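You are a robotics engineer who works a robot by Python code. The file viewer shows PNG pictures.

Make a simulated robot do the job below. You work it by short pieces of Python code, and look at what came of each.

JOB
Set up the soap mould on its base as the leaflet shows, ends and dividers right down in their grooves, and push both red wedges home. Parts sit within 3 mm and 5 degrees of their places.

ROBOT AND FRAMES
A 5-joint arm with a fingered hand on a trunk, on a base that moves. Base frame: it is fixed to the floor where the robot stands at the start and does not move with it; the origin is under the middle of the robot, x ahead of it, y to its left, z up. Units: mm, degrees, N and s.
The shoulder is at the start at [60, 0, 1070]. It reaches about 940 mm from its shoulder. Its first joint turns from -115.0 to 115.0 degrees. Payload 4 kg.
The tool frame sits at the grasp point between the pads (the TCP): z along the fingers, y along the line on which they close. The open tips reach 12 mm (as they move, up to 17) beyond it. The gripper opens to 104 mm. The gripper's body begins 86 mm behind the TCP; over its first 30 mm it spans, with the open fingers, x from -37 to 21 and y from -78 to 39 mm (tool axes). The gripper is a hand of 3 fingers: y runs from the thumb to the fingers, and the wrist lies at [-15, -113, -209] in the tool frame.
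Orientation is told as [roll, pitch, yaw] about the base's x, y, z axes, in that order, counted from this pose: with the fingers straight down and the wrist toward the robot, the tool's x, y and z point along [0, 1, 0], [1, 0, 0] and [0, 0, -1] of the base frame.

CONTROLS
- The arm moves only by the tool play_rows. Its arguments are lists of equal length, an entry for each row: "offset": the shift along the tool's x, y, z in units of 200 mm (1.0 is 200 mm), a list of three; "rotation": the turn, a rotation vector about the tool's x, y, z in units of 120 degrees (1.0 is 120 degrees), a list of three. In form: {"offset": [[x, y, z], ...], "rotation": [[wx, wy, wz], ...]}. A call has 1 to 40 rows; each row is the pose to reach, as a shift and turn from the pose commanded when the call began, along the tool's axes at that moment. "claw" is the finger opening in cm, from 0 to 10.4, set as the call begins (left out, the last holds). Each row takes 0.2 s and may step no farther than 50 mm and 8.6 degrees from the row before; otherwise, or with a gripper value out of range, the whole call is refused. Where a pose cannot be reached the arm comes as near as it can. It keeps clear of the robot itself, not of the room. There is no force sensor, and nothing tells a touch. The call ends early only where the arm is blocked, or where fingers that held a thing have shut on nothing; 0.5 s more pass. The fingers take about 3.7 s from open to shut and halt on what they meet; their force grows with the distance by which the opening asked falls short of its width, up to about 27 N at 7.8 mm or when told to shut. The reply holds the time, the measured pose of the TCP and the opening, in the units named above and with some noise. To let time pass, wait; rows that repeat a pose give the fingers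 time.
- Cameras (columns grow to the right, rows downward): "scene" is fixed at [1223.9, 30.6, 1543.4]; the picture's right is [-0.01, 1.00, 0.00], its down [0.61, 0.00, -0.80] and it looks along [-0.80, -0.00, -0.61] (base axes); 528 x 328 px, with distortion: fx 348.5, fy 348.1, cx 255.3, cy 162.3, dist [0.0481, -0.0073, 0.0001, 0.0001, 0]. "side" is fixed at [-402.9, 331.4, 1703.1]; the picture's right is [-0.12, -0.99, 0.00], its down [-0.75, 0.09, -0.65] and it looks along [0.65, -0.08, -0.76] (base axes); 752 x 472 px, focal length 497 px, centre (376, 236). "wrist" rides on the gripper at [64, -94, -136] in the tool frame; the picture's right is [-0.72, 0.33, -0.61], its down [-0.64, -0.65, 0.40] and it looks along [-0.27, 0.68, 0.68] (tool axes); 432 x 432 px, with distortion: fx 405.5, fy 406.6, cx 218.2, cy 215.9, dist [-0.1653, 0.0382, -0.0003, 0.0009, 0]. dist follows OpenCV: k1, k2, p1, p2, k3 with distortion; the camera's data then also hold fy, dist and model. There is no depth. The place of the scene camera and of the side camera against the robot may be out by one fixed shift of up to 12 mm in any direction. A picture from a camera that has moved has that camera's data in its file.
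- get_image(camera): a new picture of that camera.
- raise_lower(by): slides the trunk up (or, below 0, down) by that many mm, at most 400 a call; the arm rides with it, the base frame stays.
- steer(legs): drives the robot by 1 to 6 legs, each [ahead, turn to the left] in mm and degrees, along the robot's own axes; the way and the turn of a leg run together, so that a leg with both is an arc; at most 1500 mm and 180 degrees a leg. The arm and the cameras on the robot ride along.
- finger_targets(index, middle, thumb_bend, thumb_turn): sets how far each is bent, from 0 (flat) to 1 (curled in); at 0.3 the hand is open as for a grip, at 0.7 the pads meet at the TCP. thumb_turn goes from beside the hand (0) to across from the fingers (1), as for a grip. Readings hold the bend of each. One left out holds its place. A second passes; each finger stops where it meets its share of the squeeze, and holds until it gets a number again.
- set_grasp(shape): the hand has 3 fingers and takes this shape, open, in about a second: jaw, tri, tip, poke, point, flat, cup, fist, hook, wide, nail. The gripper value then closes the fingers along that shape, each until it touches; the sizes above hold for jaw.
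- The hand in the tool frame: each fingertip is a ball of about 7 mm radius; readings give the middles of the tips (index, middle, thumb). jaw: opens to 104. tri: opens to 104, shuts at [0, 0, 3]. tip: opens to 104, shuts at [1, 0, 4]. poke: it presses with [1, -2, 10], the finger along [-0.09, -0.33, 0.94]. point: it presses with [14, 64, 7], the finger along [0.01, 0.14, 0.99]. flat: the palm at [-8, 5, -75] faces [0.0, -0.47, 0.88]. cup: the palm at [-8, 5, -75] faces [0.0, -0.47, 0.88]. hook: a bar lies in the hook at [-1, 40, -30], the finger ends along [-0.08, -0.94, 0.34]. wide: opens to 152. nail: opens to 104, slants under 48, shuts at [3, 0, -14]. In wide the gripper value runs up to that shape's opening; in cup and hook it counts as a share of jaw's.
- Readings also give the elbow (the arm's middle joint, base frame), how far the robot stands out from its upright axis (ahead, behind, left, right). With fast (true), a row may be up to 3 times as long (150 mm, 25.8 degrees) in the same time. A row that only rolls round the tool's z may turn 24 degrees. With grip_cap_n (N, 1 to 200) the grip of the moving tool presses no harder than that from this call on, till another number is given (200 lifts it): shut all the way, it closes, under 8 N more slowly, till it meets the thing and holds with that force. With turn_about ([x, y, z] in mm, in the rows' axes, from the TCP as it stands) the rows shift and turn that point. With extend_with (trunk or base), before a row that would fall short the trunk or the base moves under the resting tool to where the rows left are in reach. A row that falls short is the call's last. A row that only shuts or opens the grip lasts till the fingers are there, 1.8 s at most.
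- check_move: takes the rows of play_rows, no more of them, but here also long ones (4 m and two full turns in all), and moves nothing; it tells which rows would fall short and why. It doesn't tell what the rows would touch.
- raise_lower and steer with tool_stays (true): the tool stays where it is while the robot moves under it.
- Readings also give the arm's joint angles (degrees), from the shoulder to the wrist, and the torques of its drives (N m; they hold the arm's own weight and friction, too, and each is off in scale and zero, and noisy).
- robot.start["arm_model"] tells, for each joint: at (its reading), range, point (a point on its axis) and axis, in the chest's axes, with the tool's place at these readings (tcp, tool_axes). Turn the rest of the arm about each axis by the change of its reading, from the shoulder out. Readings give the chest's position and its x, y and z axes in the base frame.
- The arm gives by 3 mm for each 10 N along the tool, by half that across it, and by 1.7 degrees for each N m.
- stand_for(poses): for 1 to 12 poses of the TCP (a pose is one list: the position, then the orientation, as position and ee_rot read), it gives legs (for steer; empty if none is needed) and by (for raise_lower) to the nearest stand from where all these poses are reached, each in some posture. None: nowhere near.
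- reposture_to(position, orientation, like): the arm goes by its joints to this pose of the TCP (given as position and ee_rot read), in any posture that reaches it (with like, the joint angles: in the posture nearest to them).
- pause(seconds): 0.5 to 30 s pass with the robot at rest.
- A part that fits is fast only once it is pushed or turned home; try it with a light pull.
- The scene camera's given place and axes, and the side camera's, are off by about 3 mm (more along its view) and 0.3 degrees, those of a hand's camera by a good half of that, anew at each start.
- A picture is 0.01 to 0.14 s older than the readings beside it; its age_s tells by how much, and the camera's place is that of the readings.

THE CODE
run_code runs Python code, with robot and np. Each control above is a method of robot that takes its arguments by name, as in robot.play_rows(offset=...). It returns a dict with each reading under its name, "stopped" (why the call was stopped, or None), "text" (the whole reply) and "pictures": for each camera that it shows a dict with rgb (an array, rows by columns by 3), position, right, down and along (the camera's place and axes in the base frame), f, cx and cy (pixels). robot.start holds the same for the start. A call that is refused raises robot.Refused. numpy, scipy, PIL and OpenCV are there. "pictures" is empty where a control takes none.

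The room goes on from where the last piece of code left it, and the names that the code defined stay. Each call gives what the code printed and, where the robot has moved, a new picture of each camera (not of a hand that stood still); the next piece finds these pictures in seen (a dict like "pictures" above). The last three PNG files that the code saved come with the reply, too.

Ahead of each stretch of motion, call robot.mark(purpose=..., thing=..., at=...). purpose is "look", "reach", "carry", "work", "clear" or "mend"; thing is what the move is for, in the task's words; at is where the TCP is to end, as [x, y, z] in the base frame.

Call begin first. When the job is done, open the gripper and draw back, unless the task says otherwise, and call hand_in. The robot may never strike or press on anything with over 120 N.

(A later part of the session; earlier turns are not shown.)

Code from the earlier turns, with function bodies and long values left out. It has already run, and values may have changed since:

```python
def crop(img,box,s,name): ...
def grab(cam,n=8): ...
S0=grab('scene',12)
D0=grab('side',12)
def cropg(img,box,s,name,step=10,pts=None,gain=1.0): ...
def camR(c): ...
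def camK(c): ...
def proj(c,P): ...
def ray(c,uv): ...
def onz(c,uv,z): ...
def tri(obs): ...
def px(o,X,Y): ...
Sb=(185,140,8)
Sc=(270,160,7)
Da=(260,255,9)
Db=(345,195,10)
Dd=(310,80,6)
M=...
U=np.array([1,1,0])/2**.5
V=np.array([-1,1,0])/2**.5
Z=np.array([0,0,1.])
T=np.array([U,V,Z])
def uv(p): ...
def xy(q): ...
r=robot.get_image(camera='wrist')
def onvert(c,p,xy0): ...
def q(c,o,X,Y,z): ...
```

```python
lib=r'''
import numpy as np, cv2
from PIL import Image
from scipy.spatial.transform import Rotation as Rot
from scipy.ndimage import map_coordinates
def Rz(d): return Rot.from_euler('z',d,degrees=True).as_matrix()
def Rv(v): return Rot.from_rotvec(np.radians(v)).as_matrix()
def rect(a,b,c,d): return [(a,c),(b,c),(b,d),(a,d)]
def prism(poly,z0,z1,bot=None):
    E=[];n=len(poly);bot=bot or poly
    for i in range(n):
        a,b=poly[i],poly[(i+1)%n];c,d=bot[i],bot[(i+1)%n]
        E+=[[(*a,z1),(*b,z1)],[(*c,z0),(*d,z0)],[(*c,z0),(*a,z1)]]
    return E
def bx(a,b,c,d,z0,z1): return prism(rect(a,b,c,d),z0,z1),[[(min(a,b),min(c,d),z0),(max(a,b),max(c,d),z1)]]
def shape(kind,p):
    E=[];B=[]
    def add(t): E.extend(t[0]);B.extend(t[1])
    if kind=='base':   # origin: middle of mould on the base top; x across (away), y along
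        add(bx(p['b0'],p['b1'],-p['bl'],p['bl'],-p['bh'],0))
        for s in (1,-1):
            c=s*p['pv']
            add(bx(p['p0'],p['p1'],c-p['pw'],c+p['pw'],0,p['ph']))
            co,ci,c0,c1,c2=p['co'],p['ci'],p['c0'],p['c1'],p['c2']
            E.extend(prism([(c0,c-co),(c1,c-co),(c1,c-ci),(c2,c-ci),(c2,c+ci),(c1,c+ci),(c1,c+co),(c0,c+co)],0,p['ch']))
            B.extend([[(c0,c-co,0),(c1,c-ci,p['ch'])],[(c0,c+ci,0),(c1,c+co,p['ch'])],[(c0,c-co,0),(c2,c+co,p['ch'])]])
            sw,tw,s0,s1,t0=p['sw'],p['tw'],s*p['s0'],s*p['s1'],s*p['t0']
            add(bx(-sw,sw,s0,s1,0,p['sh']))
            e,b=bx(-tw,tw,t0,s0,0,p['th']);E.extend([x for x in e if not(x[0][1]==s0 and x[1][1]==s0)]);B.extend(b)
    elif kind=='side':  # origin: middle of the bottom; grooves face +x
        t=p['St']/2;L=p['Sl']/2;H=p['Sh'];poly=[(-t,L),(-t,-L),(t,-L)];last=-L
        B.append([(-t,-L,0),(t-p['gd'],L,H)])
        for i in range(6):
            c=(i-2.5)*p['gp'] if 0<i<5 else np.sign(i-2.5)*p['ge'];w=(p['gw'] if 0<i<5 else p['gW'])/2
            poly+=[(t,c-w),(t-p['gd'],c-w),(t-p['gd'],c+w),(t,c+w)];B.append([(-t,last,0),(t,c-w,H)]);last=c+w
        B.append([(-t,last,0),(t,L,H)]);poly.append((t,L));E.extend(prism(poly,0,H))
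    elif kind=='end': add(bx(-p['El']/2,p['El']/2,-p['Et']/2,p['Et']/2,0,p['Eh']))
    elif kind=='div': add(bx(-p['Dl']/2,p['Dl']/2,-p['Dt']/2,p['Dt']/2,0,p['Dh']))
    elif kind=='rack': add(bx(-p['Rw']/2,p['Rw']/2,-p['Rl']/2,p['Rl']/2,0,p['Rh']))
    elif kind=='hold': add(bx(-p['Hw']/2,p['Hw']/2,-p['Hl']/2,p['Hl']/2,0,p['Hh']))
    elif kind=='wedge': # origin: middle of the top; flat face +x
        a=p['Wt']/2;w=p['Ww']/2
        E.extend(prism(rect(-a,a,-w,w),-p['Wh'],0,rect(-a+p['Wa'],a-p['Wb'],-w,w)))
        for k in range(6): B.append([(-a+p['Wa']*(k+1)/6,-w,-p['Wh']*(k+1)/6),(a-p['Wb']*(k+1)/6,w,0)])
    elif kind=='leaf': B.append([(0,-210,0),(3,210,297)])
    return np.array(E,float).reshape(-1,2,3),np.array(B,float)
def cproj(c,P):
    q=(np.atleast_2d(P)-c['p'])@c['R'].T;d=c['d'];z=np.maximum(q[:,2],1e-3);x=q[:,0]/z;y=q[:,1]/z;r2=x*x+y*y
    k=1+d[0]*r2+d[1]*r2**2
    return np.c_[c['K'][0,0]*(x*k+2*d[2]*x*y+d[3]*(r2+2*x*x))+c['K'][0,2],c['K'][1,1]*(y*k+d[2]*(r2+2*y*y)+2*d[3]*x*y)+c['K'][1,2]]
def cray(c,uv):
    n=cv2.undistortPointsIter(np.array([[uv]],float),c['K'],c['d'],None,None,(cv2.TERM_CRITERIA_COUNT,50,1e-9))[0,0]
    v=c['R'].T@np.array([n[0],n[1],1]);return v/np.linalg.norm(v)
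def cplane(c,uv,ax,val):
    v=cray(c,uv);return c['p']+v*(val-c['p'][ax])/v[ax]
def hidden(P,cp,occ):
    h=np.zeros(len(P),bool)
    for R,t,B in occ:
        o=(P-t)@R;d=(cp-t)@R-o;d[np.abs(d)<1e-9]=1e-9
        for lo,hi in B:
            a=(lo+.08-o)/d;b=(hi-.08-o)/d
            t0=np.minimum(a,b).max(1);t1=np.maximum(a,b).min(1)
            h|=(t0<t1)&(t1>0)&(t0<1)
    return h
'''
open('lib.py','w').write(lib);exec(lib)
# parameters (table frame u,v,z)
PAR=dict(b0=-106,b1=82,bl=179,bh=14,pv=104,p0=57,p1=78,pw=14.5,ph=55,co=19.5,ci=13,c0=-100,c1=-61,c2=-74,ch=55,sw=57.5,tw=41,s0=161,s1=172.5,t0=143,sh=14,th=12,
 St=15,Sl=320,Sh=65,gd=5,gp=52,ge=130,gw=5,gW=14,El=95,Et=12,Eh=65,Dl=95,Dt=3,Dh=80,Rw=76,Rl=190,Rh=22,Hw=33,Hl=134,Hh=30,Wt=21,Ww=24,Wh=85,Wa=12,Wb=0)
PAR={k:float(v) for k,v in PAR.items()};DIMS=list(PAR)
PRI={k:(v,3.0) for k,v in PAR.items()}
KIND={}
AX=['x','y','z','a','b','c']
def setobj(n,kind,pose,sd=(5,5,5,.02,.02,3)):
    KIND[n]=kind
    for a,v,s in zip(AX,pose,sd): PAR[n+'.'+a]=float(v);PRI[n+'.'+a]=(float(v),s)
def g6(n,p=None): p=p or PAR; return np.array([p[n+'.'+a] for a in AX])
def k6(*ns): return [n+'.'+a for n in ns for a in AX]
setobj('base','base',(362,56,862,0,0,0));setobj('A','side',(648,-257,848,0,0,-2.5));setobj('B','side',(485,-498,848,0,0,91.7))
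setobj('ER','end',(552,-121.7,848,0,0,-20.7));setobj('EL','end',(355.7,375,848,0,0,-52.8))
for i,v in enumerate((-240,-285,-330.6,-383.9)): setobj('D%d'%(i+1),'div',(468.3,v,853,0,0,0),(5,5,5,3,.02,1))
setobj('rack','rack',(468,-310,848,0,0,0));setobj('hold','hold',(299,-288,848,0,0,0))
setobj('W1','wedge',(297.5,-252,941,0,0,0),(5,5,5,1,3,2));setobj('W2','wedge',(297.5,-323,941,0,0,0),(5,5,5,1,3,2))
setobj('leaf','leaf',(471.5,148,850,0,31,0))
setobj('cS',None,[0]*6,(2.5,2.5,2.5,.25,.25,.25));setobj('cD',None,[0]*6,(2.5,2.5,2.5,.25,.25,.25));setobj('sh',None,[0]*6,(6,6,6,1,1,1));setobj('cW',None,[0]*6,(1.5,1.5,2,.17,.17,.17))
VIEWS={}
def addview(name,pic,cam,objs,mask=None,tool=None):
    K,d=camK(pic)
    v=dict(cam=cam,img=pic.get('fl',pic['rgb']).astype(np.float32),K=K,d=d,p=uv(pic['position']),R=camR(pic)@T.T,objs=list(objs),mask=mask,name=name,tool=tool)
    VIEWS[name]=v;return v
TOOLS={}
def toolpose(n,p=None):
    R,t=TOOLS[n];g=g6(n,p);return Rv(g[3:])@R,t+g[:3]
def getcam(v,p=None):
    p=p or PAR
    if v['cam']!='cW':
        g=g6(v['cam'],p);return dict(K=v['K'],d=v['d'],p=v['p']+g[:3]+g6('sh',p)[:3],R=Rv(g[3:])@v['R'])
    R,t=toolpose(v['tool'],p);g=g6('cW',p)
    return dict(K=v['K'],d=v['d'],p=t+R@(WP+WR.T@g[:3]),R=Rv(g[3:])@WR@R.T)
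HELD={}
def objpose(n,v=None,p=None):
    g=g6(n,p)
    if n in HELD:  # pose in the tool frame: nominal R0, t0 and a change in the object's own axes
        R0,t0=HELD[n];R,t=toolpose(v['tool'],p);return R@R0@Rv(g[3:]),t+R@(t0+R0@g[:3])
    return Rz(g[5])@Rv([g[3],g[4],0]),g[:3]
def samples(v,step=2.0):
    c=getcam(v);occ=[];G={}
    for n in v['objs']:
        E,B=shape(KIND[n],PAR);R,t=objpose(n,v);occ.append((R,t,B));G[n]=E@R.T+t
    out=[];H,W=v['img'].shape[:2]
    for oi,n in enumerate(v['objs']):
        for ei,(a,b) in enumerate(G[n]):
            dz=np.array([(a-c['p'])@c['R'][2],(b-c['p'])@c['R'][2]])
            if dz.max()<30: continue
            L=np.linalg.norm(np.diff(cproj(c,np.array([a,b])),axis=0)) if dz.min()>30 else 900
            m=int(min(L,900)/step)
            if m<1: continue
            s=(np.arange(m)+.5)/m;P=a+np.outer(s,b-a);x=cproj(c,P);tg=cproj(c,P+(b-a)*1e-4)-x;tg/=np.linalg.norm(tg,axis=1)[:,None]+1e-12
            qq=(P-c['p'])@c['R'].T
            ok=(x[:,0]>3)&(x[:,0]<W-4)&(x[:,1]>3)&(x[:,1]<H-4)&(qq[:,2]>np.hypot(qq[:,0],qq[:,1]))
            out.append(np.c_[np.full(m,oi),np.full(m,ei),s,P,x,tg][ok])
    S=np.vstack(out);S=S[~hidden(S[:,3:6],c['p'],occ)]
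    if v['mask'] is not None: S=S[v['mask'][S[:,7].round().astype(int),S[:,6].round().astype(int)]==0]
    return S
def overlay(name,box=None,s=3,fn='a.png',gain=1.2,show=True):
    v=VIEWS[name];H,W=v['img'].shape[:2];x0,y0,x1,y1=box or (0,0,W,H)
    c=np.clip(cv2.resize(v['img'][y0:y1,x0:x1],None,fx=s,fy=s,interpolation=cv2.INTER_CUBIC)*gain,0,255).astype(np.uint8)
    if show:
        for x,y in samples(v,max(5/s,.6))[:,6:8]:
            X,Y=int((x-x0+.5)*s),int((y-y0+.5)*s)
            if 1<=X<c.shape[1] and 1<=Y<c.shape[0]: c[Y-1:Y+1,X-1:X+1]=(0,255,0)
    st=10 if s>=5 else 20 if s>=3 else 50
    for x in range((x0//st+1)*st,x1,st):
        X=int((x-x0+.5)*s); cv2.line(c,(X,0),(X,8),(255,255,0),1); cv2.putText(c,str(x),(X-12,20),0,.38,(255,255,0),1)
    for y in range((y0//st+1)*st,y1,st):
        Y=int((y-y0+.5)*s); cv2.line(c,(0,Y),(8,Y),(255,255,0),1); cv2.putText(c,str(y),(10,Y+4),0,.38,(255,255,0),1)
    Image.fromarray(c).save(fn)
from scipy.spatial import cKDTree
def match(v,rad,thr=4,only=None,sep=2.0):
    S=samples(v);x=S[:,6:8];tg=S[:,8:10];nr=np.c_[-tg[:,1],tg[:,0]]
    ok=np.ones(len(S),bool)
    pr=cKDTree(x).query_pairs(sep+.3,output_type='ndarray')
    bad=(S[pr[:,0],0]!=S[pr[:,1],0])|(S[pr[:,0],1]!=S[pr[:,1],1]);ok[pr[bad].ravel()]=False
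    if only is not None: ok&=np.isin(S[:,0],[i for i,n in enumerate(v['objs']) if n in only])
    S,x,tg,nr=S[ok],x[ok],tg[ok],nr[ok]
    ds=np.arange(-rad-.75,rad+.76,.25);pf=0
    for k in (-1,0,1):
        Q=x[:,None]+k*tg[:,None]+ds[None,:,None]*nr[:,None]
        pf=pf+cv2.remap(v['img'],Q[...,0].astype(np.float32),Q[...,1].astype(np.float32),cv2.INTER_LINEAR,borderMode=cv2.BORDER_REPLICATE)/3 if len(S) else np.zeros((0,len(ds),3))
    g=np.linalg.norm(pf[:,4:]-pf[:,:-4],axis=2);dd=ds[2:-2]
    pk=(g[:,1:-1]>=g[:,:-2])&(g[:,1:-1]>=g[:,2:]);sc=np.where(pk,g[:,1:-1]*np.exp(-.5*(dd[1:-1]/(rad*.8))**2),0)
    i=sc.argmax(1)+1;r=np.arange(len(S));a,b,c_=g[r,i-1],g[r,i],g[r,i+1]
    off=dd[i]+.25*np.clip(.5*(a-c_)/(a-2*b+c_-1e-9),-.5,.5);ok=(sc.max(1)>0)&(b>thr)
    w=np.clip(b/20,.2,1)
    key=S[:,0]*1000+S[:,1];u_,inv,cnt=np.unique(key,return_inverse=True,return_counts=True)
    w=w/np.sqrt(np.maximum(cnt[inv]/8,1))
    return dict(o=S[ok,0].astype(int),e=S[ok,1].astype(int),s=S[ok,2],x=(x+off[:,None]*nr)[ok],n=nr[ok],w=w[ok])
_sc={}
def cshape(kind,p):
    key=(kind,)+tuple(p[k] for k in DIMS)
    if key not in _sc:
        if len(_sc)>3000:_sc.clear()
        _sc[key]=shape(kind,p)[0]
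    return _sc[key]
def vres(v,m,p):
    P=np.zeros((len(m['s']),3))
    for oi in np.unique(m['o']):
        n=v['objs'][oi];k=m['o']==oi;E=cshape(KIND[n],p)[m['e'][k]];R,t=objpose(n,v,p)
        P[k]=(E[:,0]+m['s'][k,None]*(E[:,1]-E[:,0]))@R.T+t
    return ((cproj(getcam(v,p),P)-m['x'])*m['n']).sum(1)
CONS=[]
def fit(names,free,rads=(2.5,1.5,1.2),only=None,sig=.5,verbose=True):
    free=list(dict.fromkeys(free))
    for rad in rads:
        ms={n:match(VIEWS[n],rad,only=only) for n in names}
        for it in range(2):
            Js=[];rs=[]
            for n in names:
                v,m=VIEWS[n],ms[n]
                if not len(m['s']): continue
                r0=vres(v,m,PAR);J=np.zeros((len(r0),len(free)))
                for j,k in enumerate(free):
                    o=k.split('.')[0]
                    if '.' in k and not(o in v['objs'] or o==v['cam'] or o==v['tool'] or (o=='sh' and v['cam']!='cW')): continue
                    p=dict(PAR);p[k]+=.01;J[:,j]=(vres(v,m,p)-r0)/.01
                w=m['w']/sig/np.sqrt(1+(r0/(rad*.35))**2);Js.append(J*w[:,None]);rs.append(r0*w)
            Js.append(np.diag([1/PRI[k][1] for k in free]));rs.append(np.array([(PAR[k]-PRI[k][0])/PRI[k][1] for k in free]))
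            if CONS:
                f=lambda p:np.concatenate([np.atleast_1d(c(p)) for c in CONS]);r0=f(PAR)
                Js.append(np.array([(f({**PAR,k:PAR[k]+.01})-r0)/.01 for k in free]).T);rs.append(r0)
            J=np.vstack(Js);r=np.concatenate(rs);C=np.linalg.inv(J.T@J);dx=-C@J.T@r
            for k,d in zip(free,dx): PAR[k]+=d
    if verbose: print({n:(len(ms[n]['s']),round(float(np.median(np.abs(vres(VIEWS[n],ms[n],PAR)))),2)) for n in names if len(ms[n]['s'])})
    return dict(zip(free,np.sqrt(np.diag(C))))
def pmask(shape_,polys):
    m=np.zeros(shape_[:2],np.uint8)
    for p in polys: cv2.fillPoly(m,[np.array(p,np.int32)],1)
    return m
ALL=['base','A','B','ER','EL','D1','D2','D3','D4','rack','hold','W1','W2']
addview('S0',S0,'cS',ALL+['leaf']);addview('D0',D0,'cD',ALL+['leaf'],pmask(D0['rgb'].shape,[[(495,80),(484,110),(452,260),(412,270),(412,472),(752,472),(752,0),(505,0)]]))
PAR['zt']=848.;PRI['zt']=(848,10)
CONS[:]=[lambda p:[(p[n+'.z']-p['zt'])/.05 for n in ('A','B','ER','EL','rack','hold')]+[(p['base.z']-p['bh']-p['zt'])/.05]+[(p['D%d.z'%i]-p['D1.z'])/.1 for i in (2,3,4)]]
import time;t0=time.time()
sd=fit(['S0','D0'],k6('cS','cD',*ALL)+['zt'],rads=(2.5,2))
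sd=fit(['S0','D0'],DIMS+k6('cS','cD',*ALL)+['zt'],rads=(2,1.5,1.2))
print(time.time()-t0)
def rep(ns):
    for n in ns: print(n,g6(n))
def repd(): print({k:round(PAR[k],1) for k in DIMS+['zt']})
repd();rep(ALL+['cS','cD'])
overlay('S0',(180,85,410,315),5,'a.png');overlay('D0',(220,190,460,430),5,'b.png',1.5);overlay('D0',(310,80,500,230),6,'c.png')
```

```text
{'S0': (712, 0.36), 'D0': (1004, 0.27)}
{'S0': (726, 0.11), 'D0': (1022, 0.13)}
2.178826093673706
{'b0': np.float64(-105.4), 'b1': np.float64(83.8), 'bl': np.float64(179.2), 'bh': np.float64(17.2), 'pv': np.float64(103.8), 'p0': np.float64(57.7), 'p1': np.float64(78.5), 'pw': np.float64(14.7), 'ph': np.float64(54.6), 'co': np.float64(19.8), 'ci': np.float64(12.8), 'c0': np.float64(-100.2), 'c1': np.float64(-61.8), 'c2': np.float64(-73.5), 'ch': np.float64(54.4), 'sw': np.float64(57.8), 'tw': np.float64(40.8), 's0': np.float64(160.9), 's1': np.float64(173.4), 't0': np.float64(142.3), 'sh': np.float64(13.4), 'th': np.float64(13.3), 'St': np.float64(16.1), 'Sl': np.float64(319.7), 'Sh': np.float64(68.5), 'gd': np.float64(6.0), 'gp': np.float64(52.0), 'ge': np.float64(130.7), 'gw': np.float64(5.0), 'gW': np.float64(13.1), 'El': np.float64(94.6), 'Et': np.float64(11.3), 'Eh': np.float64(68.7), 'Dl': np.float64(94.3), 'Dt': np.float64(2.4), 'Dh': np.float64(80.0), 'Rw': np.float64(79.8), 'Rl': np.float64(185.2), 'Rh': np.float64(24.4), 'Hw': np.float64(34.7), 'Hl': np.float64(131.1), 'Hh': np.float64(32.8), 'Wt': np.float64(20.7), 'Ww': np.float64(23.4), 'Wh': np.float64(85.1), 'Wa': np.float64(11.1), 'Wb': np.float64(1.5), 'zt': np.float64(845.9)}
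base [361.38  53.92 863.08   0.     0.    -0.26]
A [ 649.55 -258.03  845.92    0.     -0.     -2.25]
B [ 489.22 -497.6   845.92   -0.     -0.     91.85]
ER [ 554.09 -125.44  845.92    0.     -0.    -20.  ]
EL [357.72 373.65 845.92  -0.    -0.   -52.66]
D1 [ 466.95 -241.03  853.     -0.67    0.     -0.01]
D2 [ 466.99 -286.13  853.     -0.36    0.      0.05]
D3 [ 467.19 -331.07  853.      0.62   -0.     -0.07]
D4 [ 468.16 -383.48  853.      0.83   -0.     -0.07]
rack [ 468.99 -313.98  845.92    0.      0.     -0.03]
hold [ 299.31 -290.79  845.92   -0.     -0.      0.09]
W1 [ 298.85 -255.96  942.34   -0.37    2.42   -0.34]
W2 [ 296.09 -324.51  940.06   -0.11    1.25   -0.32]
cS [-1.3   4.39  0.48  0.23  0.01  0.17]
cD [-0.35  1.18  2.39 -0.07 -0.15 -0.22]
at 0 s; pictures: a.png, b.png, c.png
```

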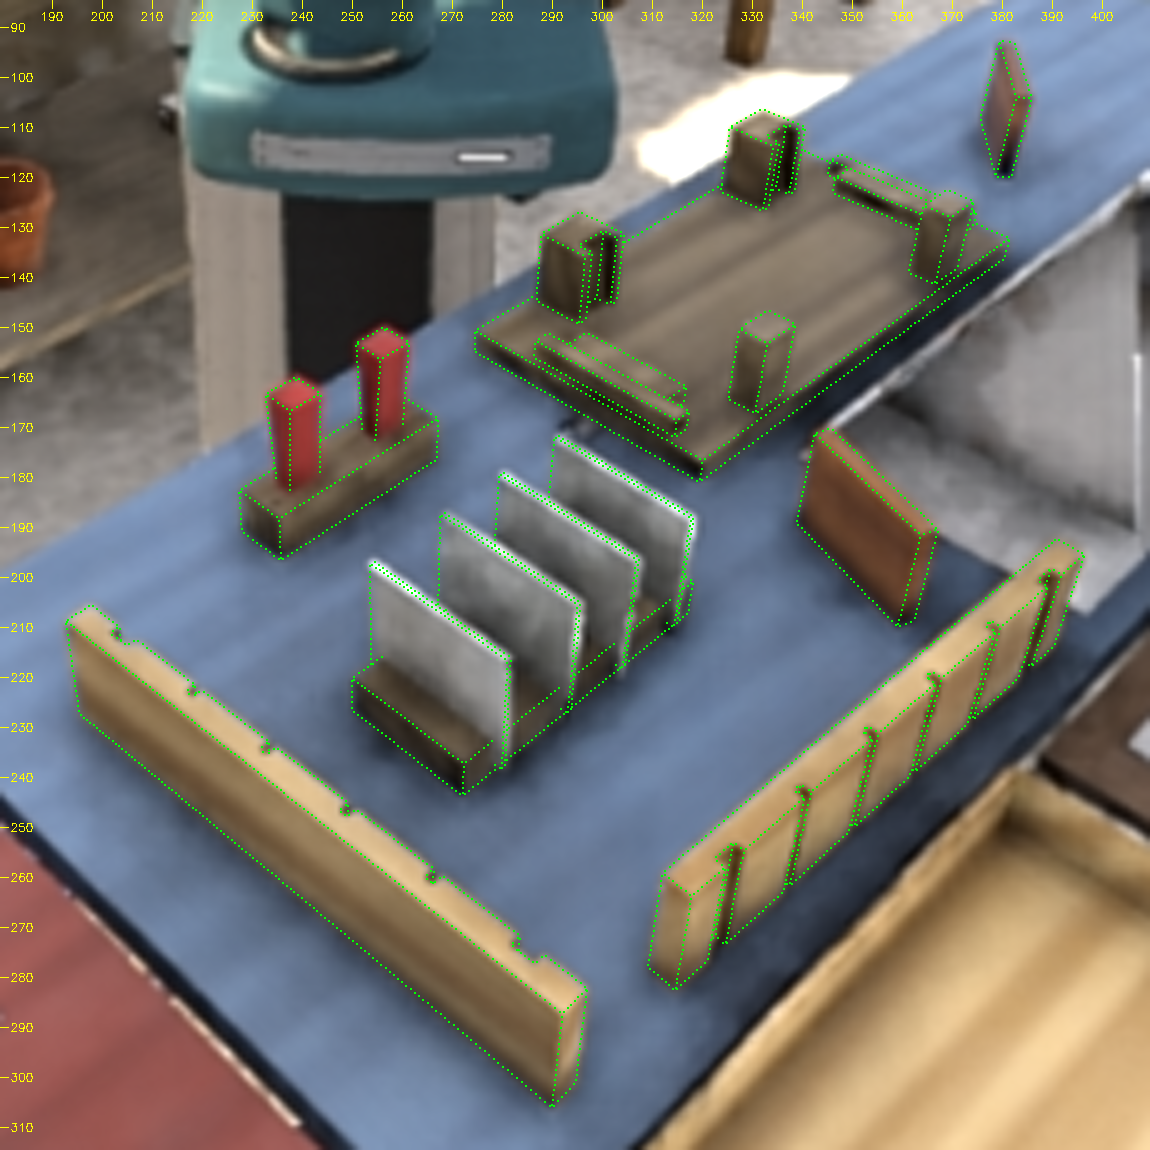

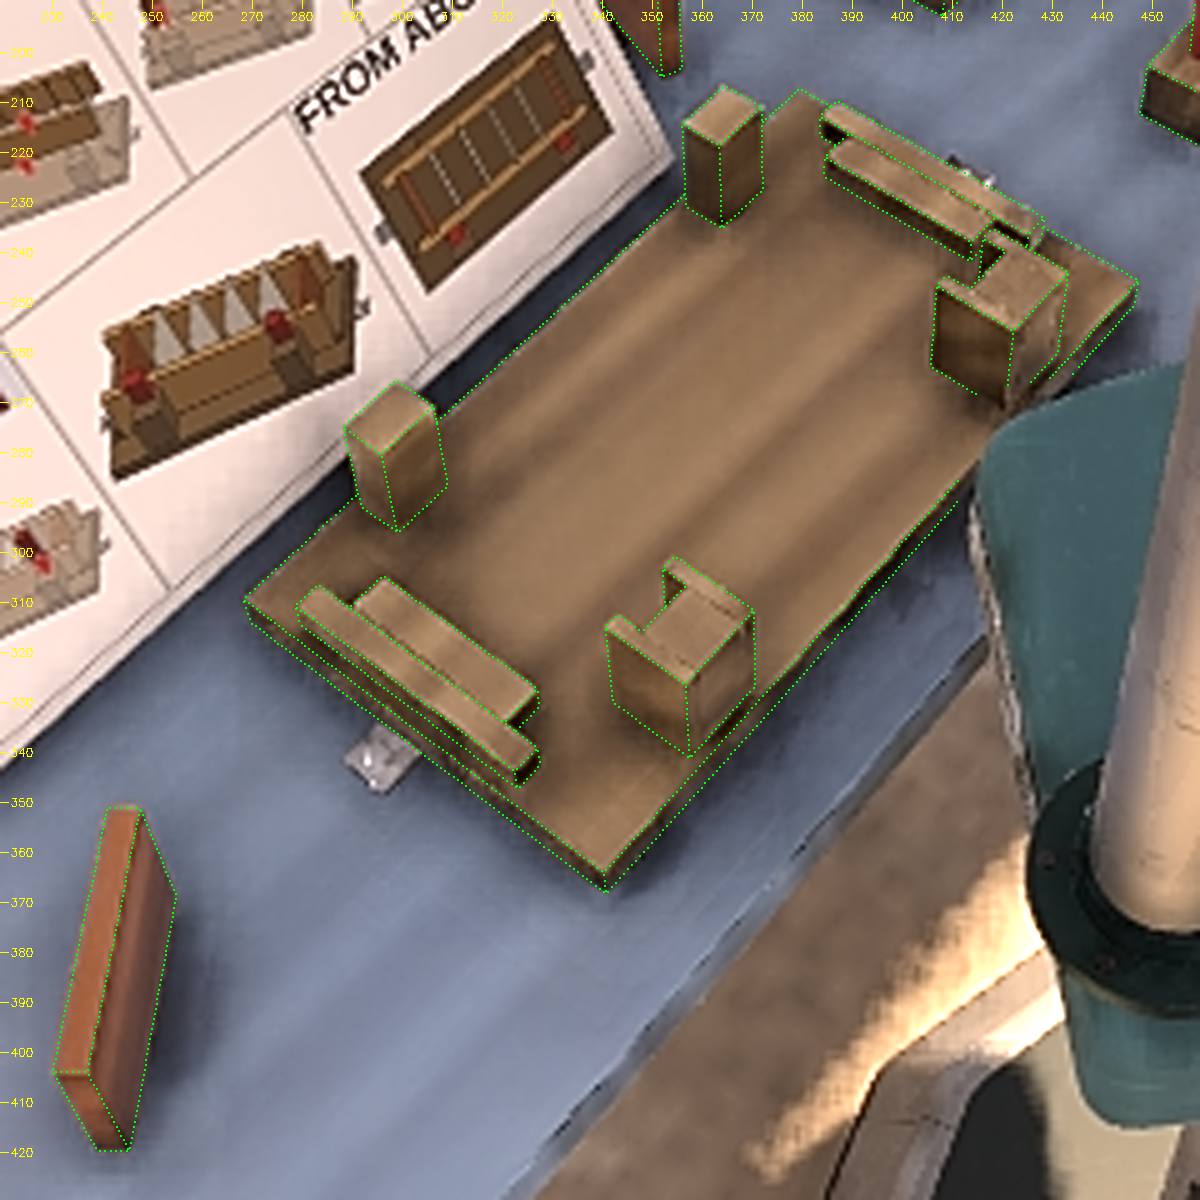

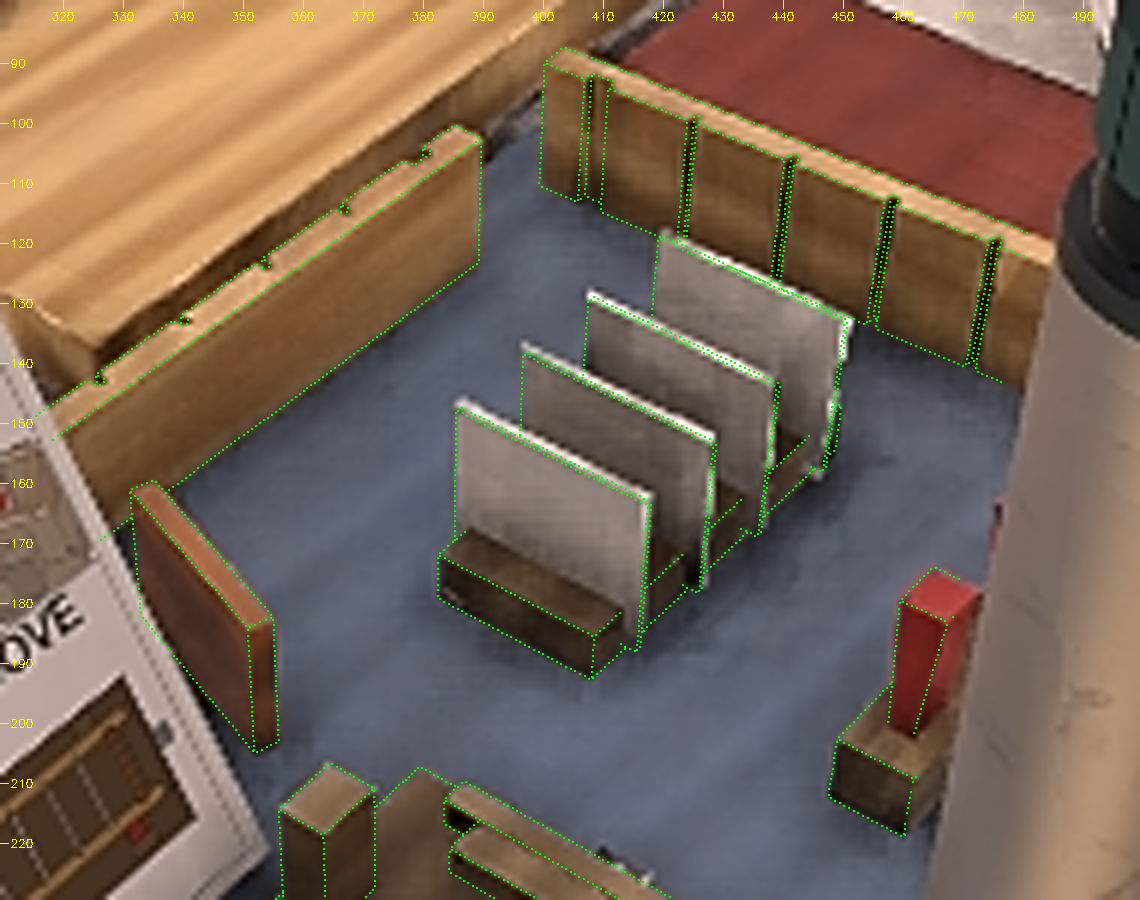

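```python
R0=np.array([[0,1,0],[1,0,0],[0,0,-1.]]).T
A0=np.array([np.sin(np.radians(37)),0,-np.cos(np.radians(37))]);AT=R0.T@A0;WT=np.array([-15.05,-113.5,-209.2])
def rd(r): return T@Rot.from_euler('xyz',r['ee_rot'],degrees=True).as_matrix()@R0, uv(r['position'])
R,t=rd(robot.start);w=robot.start['pictures']['wrist']
WP=R.T@(uv(w['position'])-t);WR=camR(w)@T.T@R
print(WP,WR,t)
def Rarm(az,al,ro): return Rz(az)@Rv([0,al,0])@Rv(A0*ro)@R0
def decomp(R):
    a=R@AT;az=np.degrees(np.arctan2(a[1],a[0]));al=37-np.degrees(np.arccos(-a[2]))
    M_=(Rz(az)@Rv([0,al,0])).T@R@R0.T
    return az,al,np.degrees(Rot.from_matrix(M_).as_rotvec()@A0)
def feas(S,t,al,ro):
    o=-Rarm(0,al,ro)@WT;d=np.array(t[:2])-S[:2]
    return Rarm(np.degrees(np.arctan2(d[1],d[0])-np.arcsin(o[1]/np.hypot(*d))),al,ro)
def Rgrip(yaw,phi): # closing line (thumb to fingers) at heading yaw; phi>0 swings the roll axis to the left
    return Rz(yaw)@Rv([phi,0,0])@R0
def wrap(a): return (a+180)%360-180
def azerr(S,R,t):
    W=t+R@WT;return wrap(np.degrees(np.arctan2(W[1]-S[1],W[0]-S[0]))-decomp(R)[0])
from scipy.optimize import brentq
def phi_for(S,t,yaw): return brentq(lambda f:azerr(S,Rgrip(yaw,f),np.array(t,float)),-75,75)
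L1,L2=341.4,356.5
def joints(S,h,R,t):
    az,al,ro=decomp(R);W=t+R@WT;r=np.hypot(*(W-S)[:2]);z=W[2]-S[2];d=np.hypot(r,z)
    if d>L1+L2: return None
    e=np.degrees(np.arccos((d*d-L1*L1-L2*L2)/(2*L1*L2)));s=np.degrees(np.arctan2(r,z)-np.arccos((d*d+L1*L1-L2*L2)/(2*d*L1)))
    j2=s-6.27;j4=e+12.3
    return np.array([wrap(h-az),j2,j4,143+al-j2-j4,ro,d])
def shoulder(b,zs): return np.array([b[0]+60*np.cos(np.radians(b[2])),b[1]+60*np.sin(np.radians(b[2])),zs])
S=shoulder((0,0,-45),1070)
print(decomp(R),azerr(S,R,t),joints(S,-45,R,t))
tB=np.array([489.2,-497.6,895]);f=phi_for(S,tB,-88.15);print(f,decomp(Rgrip(-88.15,f)),joints(S,-45,Rgrip(-88.15,f),tB))
cD=getcam(VIEWS['D0']);cS=getcam(VIEWS['S0'])
print(cproj(cD,np.array([[212,-575,846],[240,-545,820],[240,-545,400],[240,-545,0]])))
for p in [(540,172),(545,174),(530,200),(520,232)]: print(cplane(cD,p,1,-540))
cropg(D0['fl'],(490,130,590,270),8,'a.png',gain=1.5)
ft=np.array(robot.start['fingertips'])@R.T+t;print(cproj(cS,ft),cproj(cS,np.array([t+R@WT,uv(robot.start['elbow']),S,t+R@WP])))
cropg(S0['fl'],(50,40,160,200),7,'b.png',gain=1.5)
```

```text
[  62.44  -96.2  -134.4 ] [[-0.72  0.33 -0.61]
 [-0.64 -0.65  0.4 ]
 [-0.27  0.68  0.68]] [ 181.66 -650.04 1019.7 ]
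(np.float64(-78.66796860603672), np.float64(0.09814284197923939), np.float64(0.6661799014507142)) 0.18687352276555202 [ 33.67  25.28  92.47  25.35   0.67 534.06]
38.048819832908464 (np.float64(-48.87022877802559), np.float64(-14.029941220099694), np.float64(52.44199425124061)) [  3.87  35.98 109.83 -16.85  52.44 460.14]
[[552.27 154.64]
 [535.14 163.7 ]
 [504.56 259.93]
 [484.69 322.47]]
[ 219.37 -540.    805.2 ]
[ 205.05 -540.    805.99]
[ 221.19 -540.    697.64]
[ 219.43 -540.    560.17]
[[ 80.3  190.21]
 [ 75.7  187.97]
 [121.99 162.46]] [[114.96  71.85]
 [207.23 -20.39]
 [248.01  66.76]
 [139.93 114.88]]
at 0 s; pictures: a.png, b.png
```

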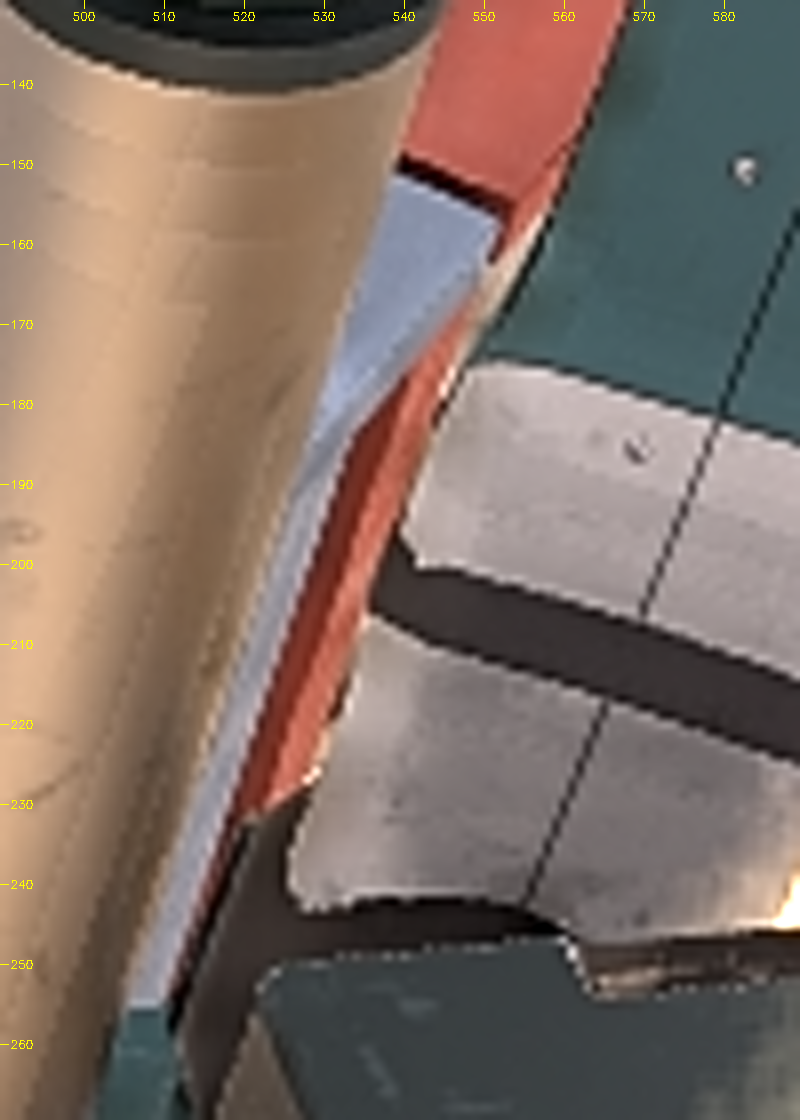

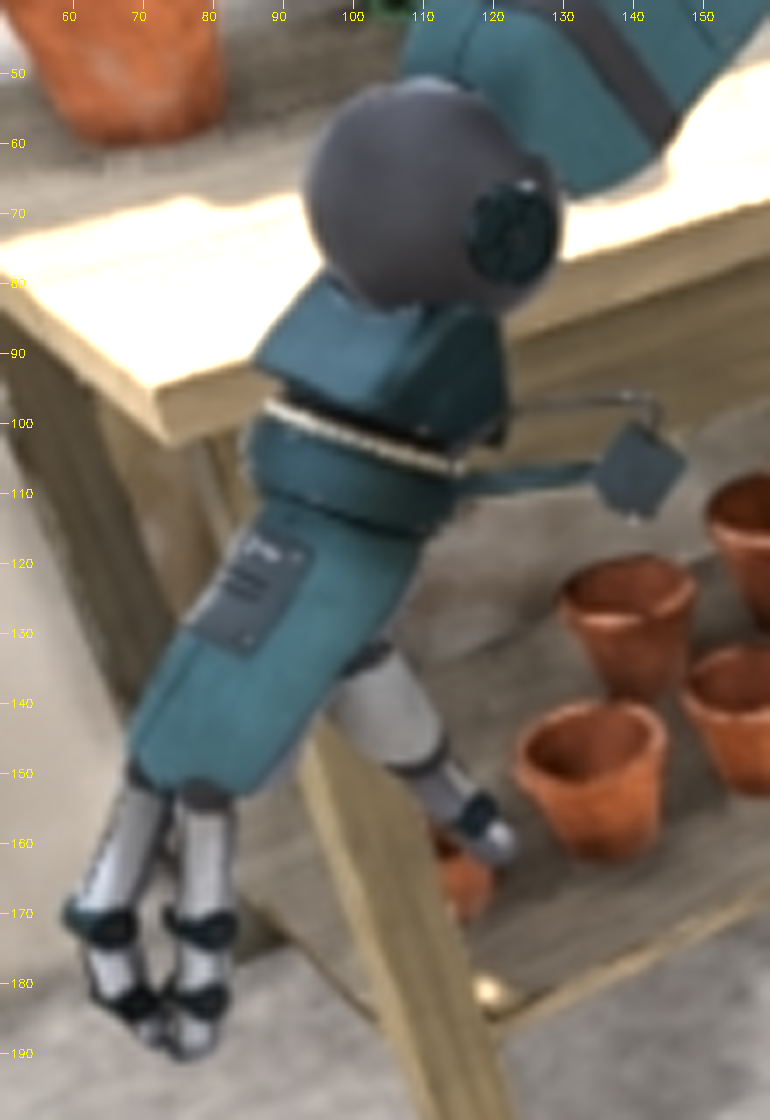

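```python
from scipy.interpolate import PchipInterpolator
LOG=[];LAST=robot.start
BASE=np.array([0,0,-45.]);ZS=1070.
def note(r):
    global LAST,ZS
    LAST=r;LOG.append({k:v for k,v in r.items() if k!='pictures'});ZS=r['chest position'][2]
    R,t=rd(r);b=r['robot x, y, heading']
    print('t=%.1f'%r['time'],'stopped:',r['stopped'],'tcp',t,'az/al/roll',np.array(decomp(R)),'w',r['grip_width'],'base',uv([b[0],b[1],0])[:2],round(b[2]-45,1),'chest',uv(r['chest position']))
    print('   tips',r['fingertips'],'q',r['joint angles'],'tq',r['joint torques'])
    ex=set(r)-set(robot.start)
    if ex: print({k:r[k] for k in ex})
    return r
def SH(): return shoulder(BASE,ZS)
def torows(poses,ref):
    R,t=ref
    return dict(offset=[[float(x) for x in R.T@(b-t)/200] for a,b in poses],rotation=[[float(x) for x in np.degrees(Rot.from_matrix(R.T@a).as_rotvec())/120] for a,b in poses])
def path(way,ref,step=36,ang=6.5):
    # way: list of (t, al, roll); smooth path of poses that the five joints can take
    R,t=ref;az,al,ro=decomp(R);S=SH()
    X=np.array([[*t,al,ro]]+[[*w[0],w[1],w[2]] for w in way],float)
    d=np.diff(X,axis=0);s=np.r_[0,np.cumsum(np.maximum(np.linalg.norm(d[:,:3],axis=1),np.linalg.norm(d[:,3:],axis=1)*4)+1e-6)]
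    f=PchipInterpolator(s,X);ss=np.linspace(0,s[-1],200);Y=f(ss);Rs=Rot.from_matrix([feas(S,y[:3],y[3],y[4]) for y in Y])
    c=np.r_[0,np.cumsum(np.maximum(np.linalg.norm(np.diff(Y[:,:3],axis=0),axis=1)/step,np.degrees((Rs[:-1].inv()*Rs[1:]).magnitude())/ang))]
    n=int(min(40,np.ceil(c[-1])+2));wv=np.minimum(1,np.minimum(np.arange(n)+1,n-np.arange(n))/3);k=np.cumsum(wv)/wv.sum()
    return [(feas(S,y[:3],y[3],y[4]),y[:3]) for y in f(np.interp(k*c[-1],c,ss))]
def play(poses,ref,dry=False,**kw):
    rows=torows(poses,ref);c=robot.check_move(**rows)
    if 'would fall short' in c or dry:
        print(len(poses),'rows;',c['text']);
        if dry: return
        raise RuntimeError('falls short')
    return note(robot.play_rows(**rows,**kw))
def go(way,ref=None,step=36,dry=False,**kw):
    ref=ref or rd(LAST);return play(path(way,ref,step),ref,dry,**kw)
def mark(p,thing,t): robot.mark(purpose=p,thing=thing,at=[round(float(x),1) for x in xy(t)])
def wp(t,R): return (np.array(t,float),*decomp(R)[1:])
tB=np.array([492,-492,895.]);RB=Rgrip(-88.15,phi_for(SH(),tB,-88.15))
mark('reach','side of the mould',tB)
r=go([wp(tB+[0,0,70],RB)],claw=5.0)
R,t=rd(r);w=r['pictures']['wrist'];print(R.T@(uv(w['position'])-t),np.degrees(Rot.from_matrix(camR(w)@T.T@R@WR.T).as_rotvec()))
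```

```text
t=2.9 stopped: None tcp [ 490.59 -490.59  965.3 ] az/al/roll [-48.47 -14.37  53.17] w 50.8 base [2.47 0.21] -44.7 chest [  -0.85    0.57 1070.2 ]
   tips [[6.1, 32.2, 3.9], [-11.3, 32.3, 4.8], [0.0, -33.6, 3.1]] q [3.4, 27.0, 0.0, 110.6, 0.0, -9.1, 53.3] tq [0.61, -16.79, 0.93, -6.0, 0.05, -0.94, 0.19]
{"joints allow a turn about the tool's z of": [0.0, 0.0]}
Traceback (most recent call last):
  File "code11", line 41, in <module>
    R,t=rd(r);w=r['pictures']['wrist'];print(R.T@(uv(w['position'])-t),np.degrees(Rot.from_matrix(camR(w)@T.T@R@WR.T).as_rotvec()))
                ~~~~~~~~~~~~~^^^^^^^^^
KeyError: 'wrist'
at 3 s; pictures: scene, wrist, side
```

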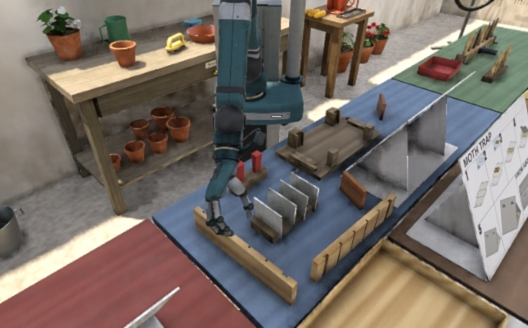

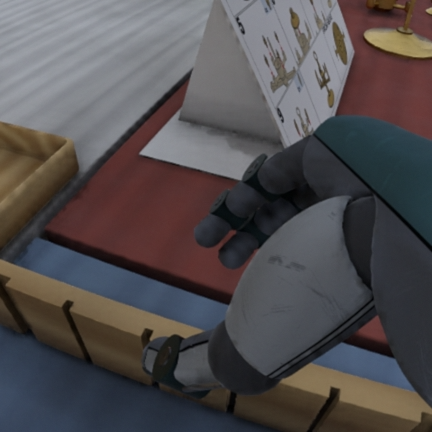

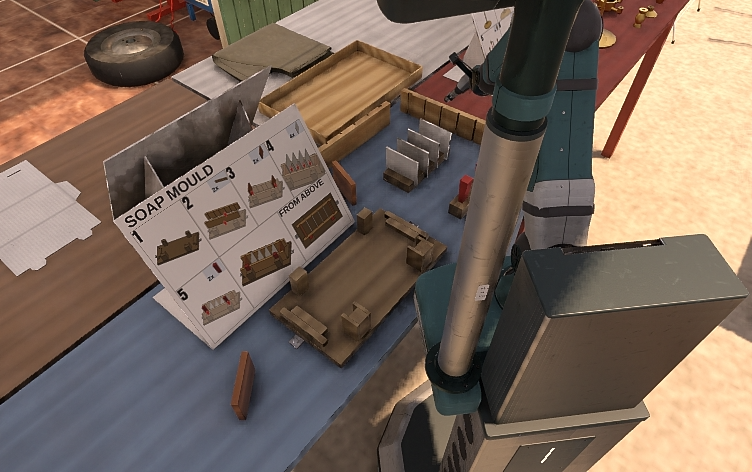

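```python
w=seen['wrist'];print(R.T@(uv(w['position'])-t),np.degrees(Rot.from_matrix(camR(w)@T.T@R@WR.T).as_rotvec()))
def snap(tag,objs=None,n=4):
    out={}
    for cam,k in (('wrist','W'),('scene','S'),('side','D')):
        p=grab(cam,n);out[k]=p
        addview(k+tag,p,'c'+k,(objs or ALL)+['leaf'],tool='T'+tag)
    TOOLS['T'+tag]=rd(LAST);setobj('T'+tag,None,[0]*6,(.4,.4,.4,.15,.15,.15));TIPS['T'+tag]=np.array(LAST['fingertips']);READ['T'+tag]=LOG[-1]
    R,t=rd(LAST);w=out['W'];print('cam in tool',R.T@(uv(w['position'])-t),np.degrees(Rot.from_matrix(camR(w)@T.T@R@WR.T).as_rotvec()))
TIPS={};READ={}
snap('1')
def showtips(name,box,s,fn,gain=1.3):
    overlay(name,box,s,fn,gain);v=VIEWS[name];c=getcam(v);R,t=toolpose(v['tool']);P=TIPS[v['tool']]@R.T+t
    im=np.array(Image.open(fn))
    for p,x in zip(P,cproj(c,P)):
        cv2.circle(im,(int((x[0]-box[0]+.5)*s),int((x[1]-box[1]+.5)*s)),int(7*c['K'][0,0]/((p-c['p'])@c['R'][2])*s),(255,0,255),1);print(name,x)
    Image.fromarray(im).save(fn)
showtips('W1',(0,150,432,432),3,'a.png',1.6);showtips('S1',(185,150,305,310),7,'b.png');showtips('D1',(390,40,500,150),8,'c.png')
```

```text
[  62.11  -95.17 -137.36] [-0.03  0.05 -0.18]
cam in tool [  62.11  -95.17 -137.36] [-0.03  0.05 -0.18]
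W1 [213.48 233.69]
W1 [237.61 256.24]
W1 [169.04 358.88]
S1 [233.24 234.71]
S1 [229.28 235.08]
S1 [252.83 218.06]
D1 [455.21  86.27]
D1 [458.95  91.72]
D1 [443.91  99.54]
at 3 s; pictures: a.png, b.png, c.png
```

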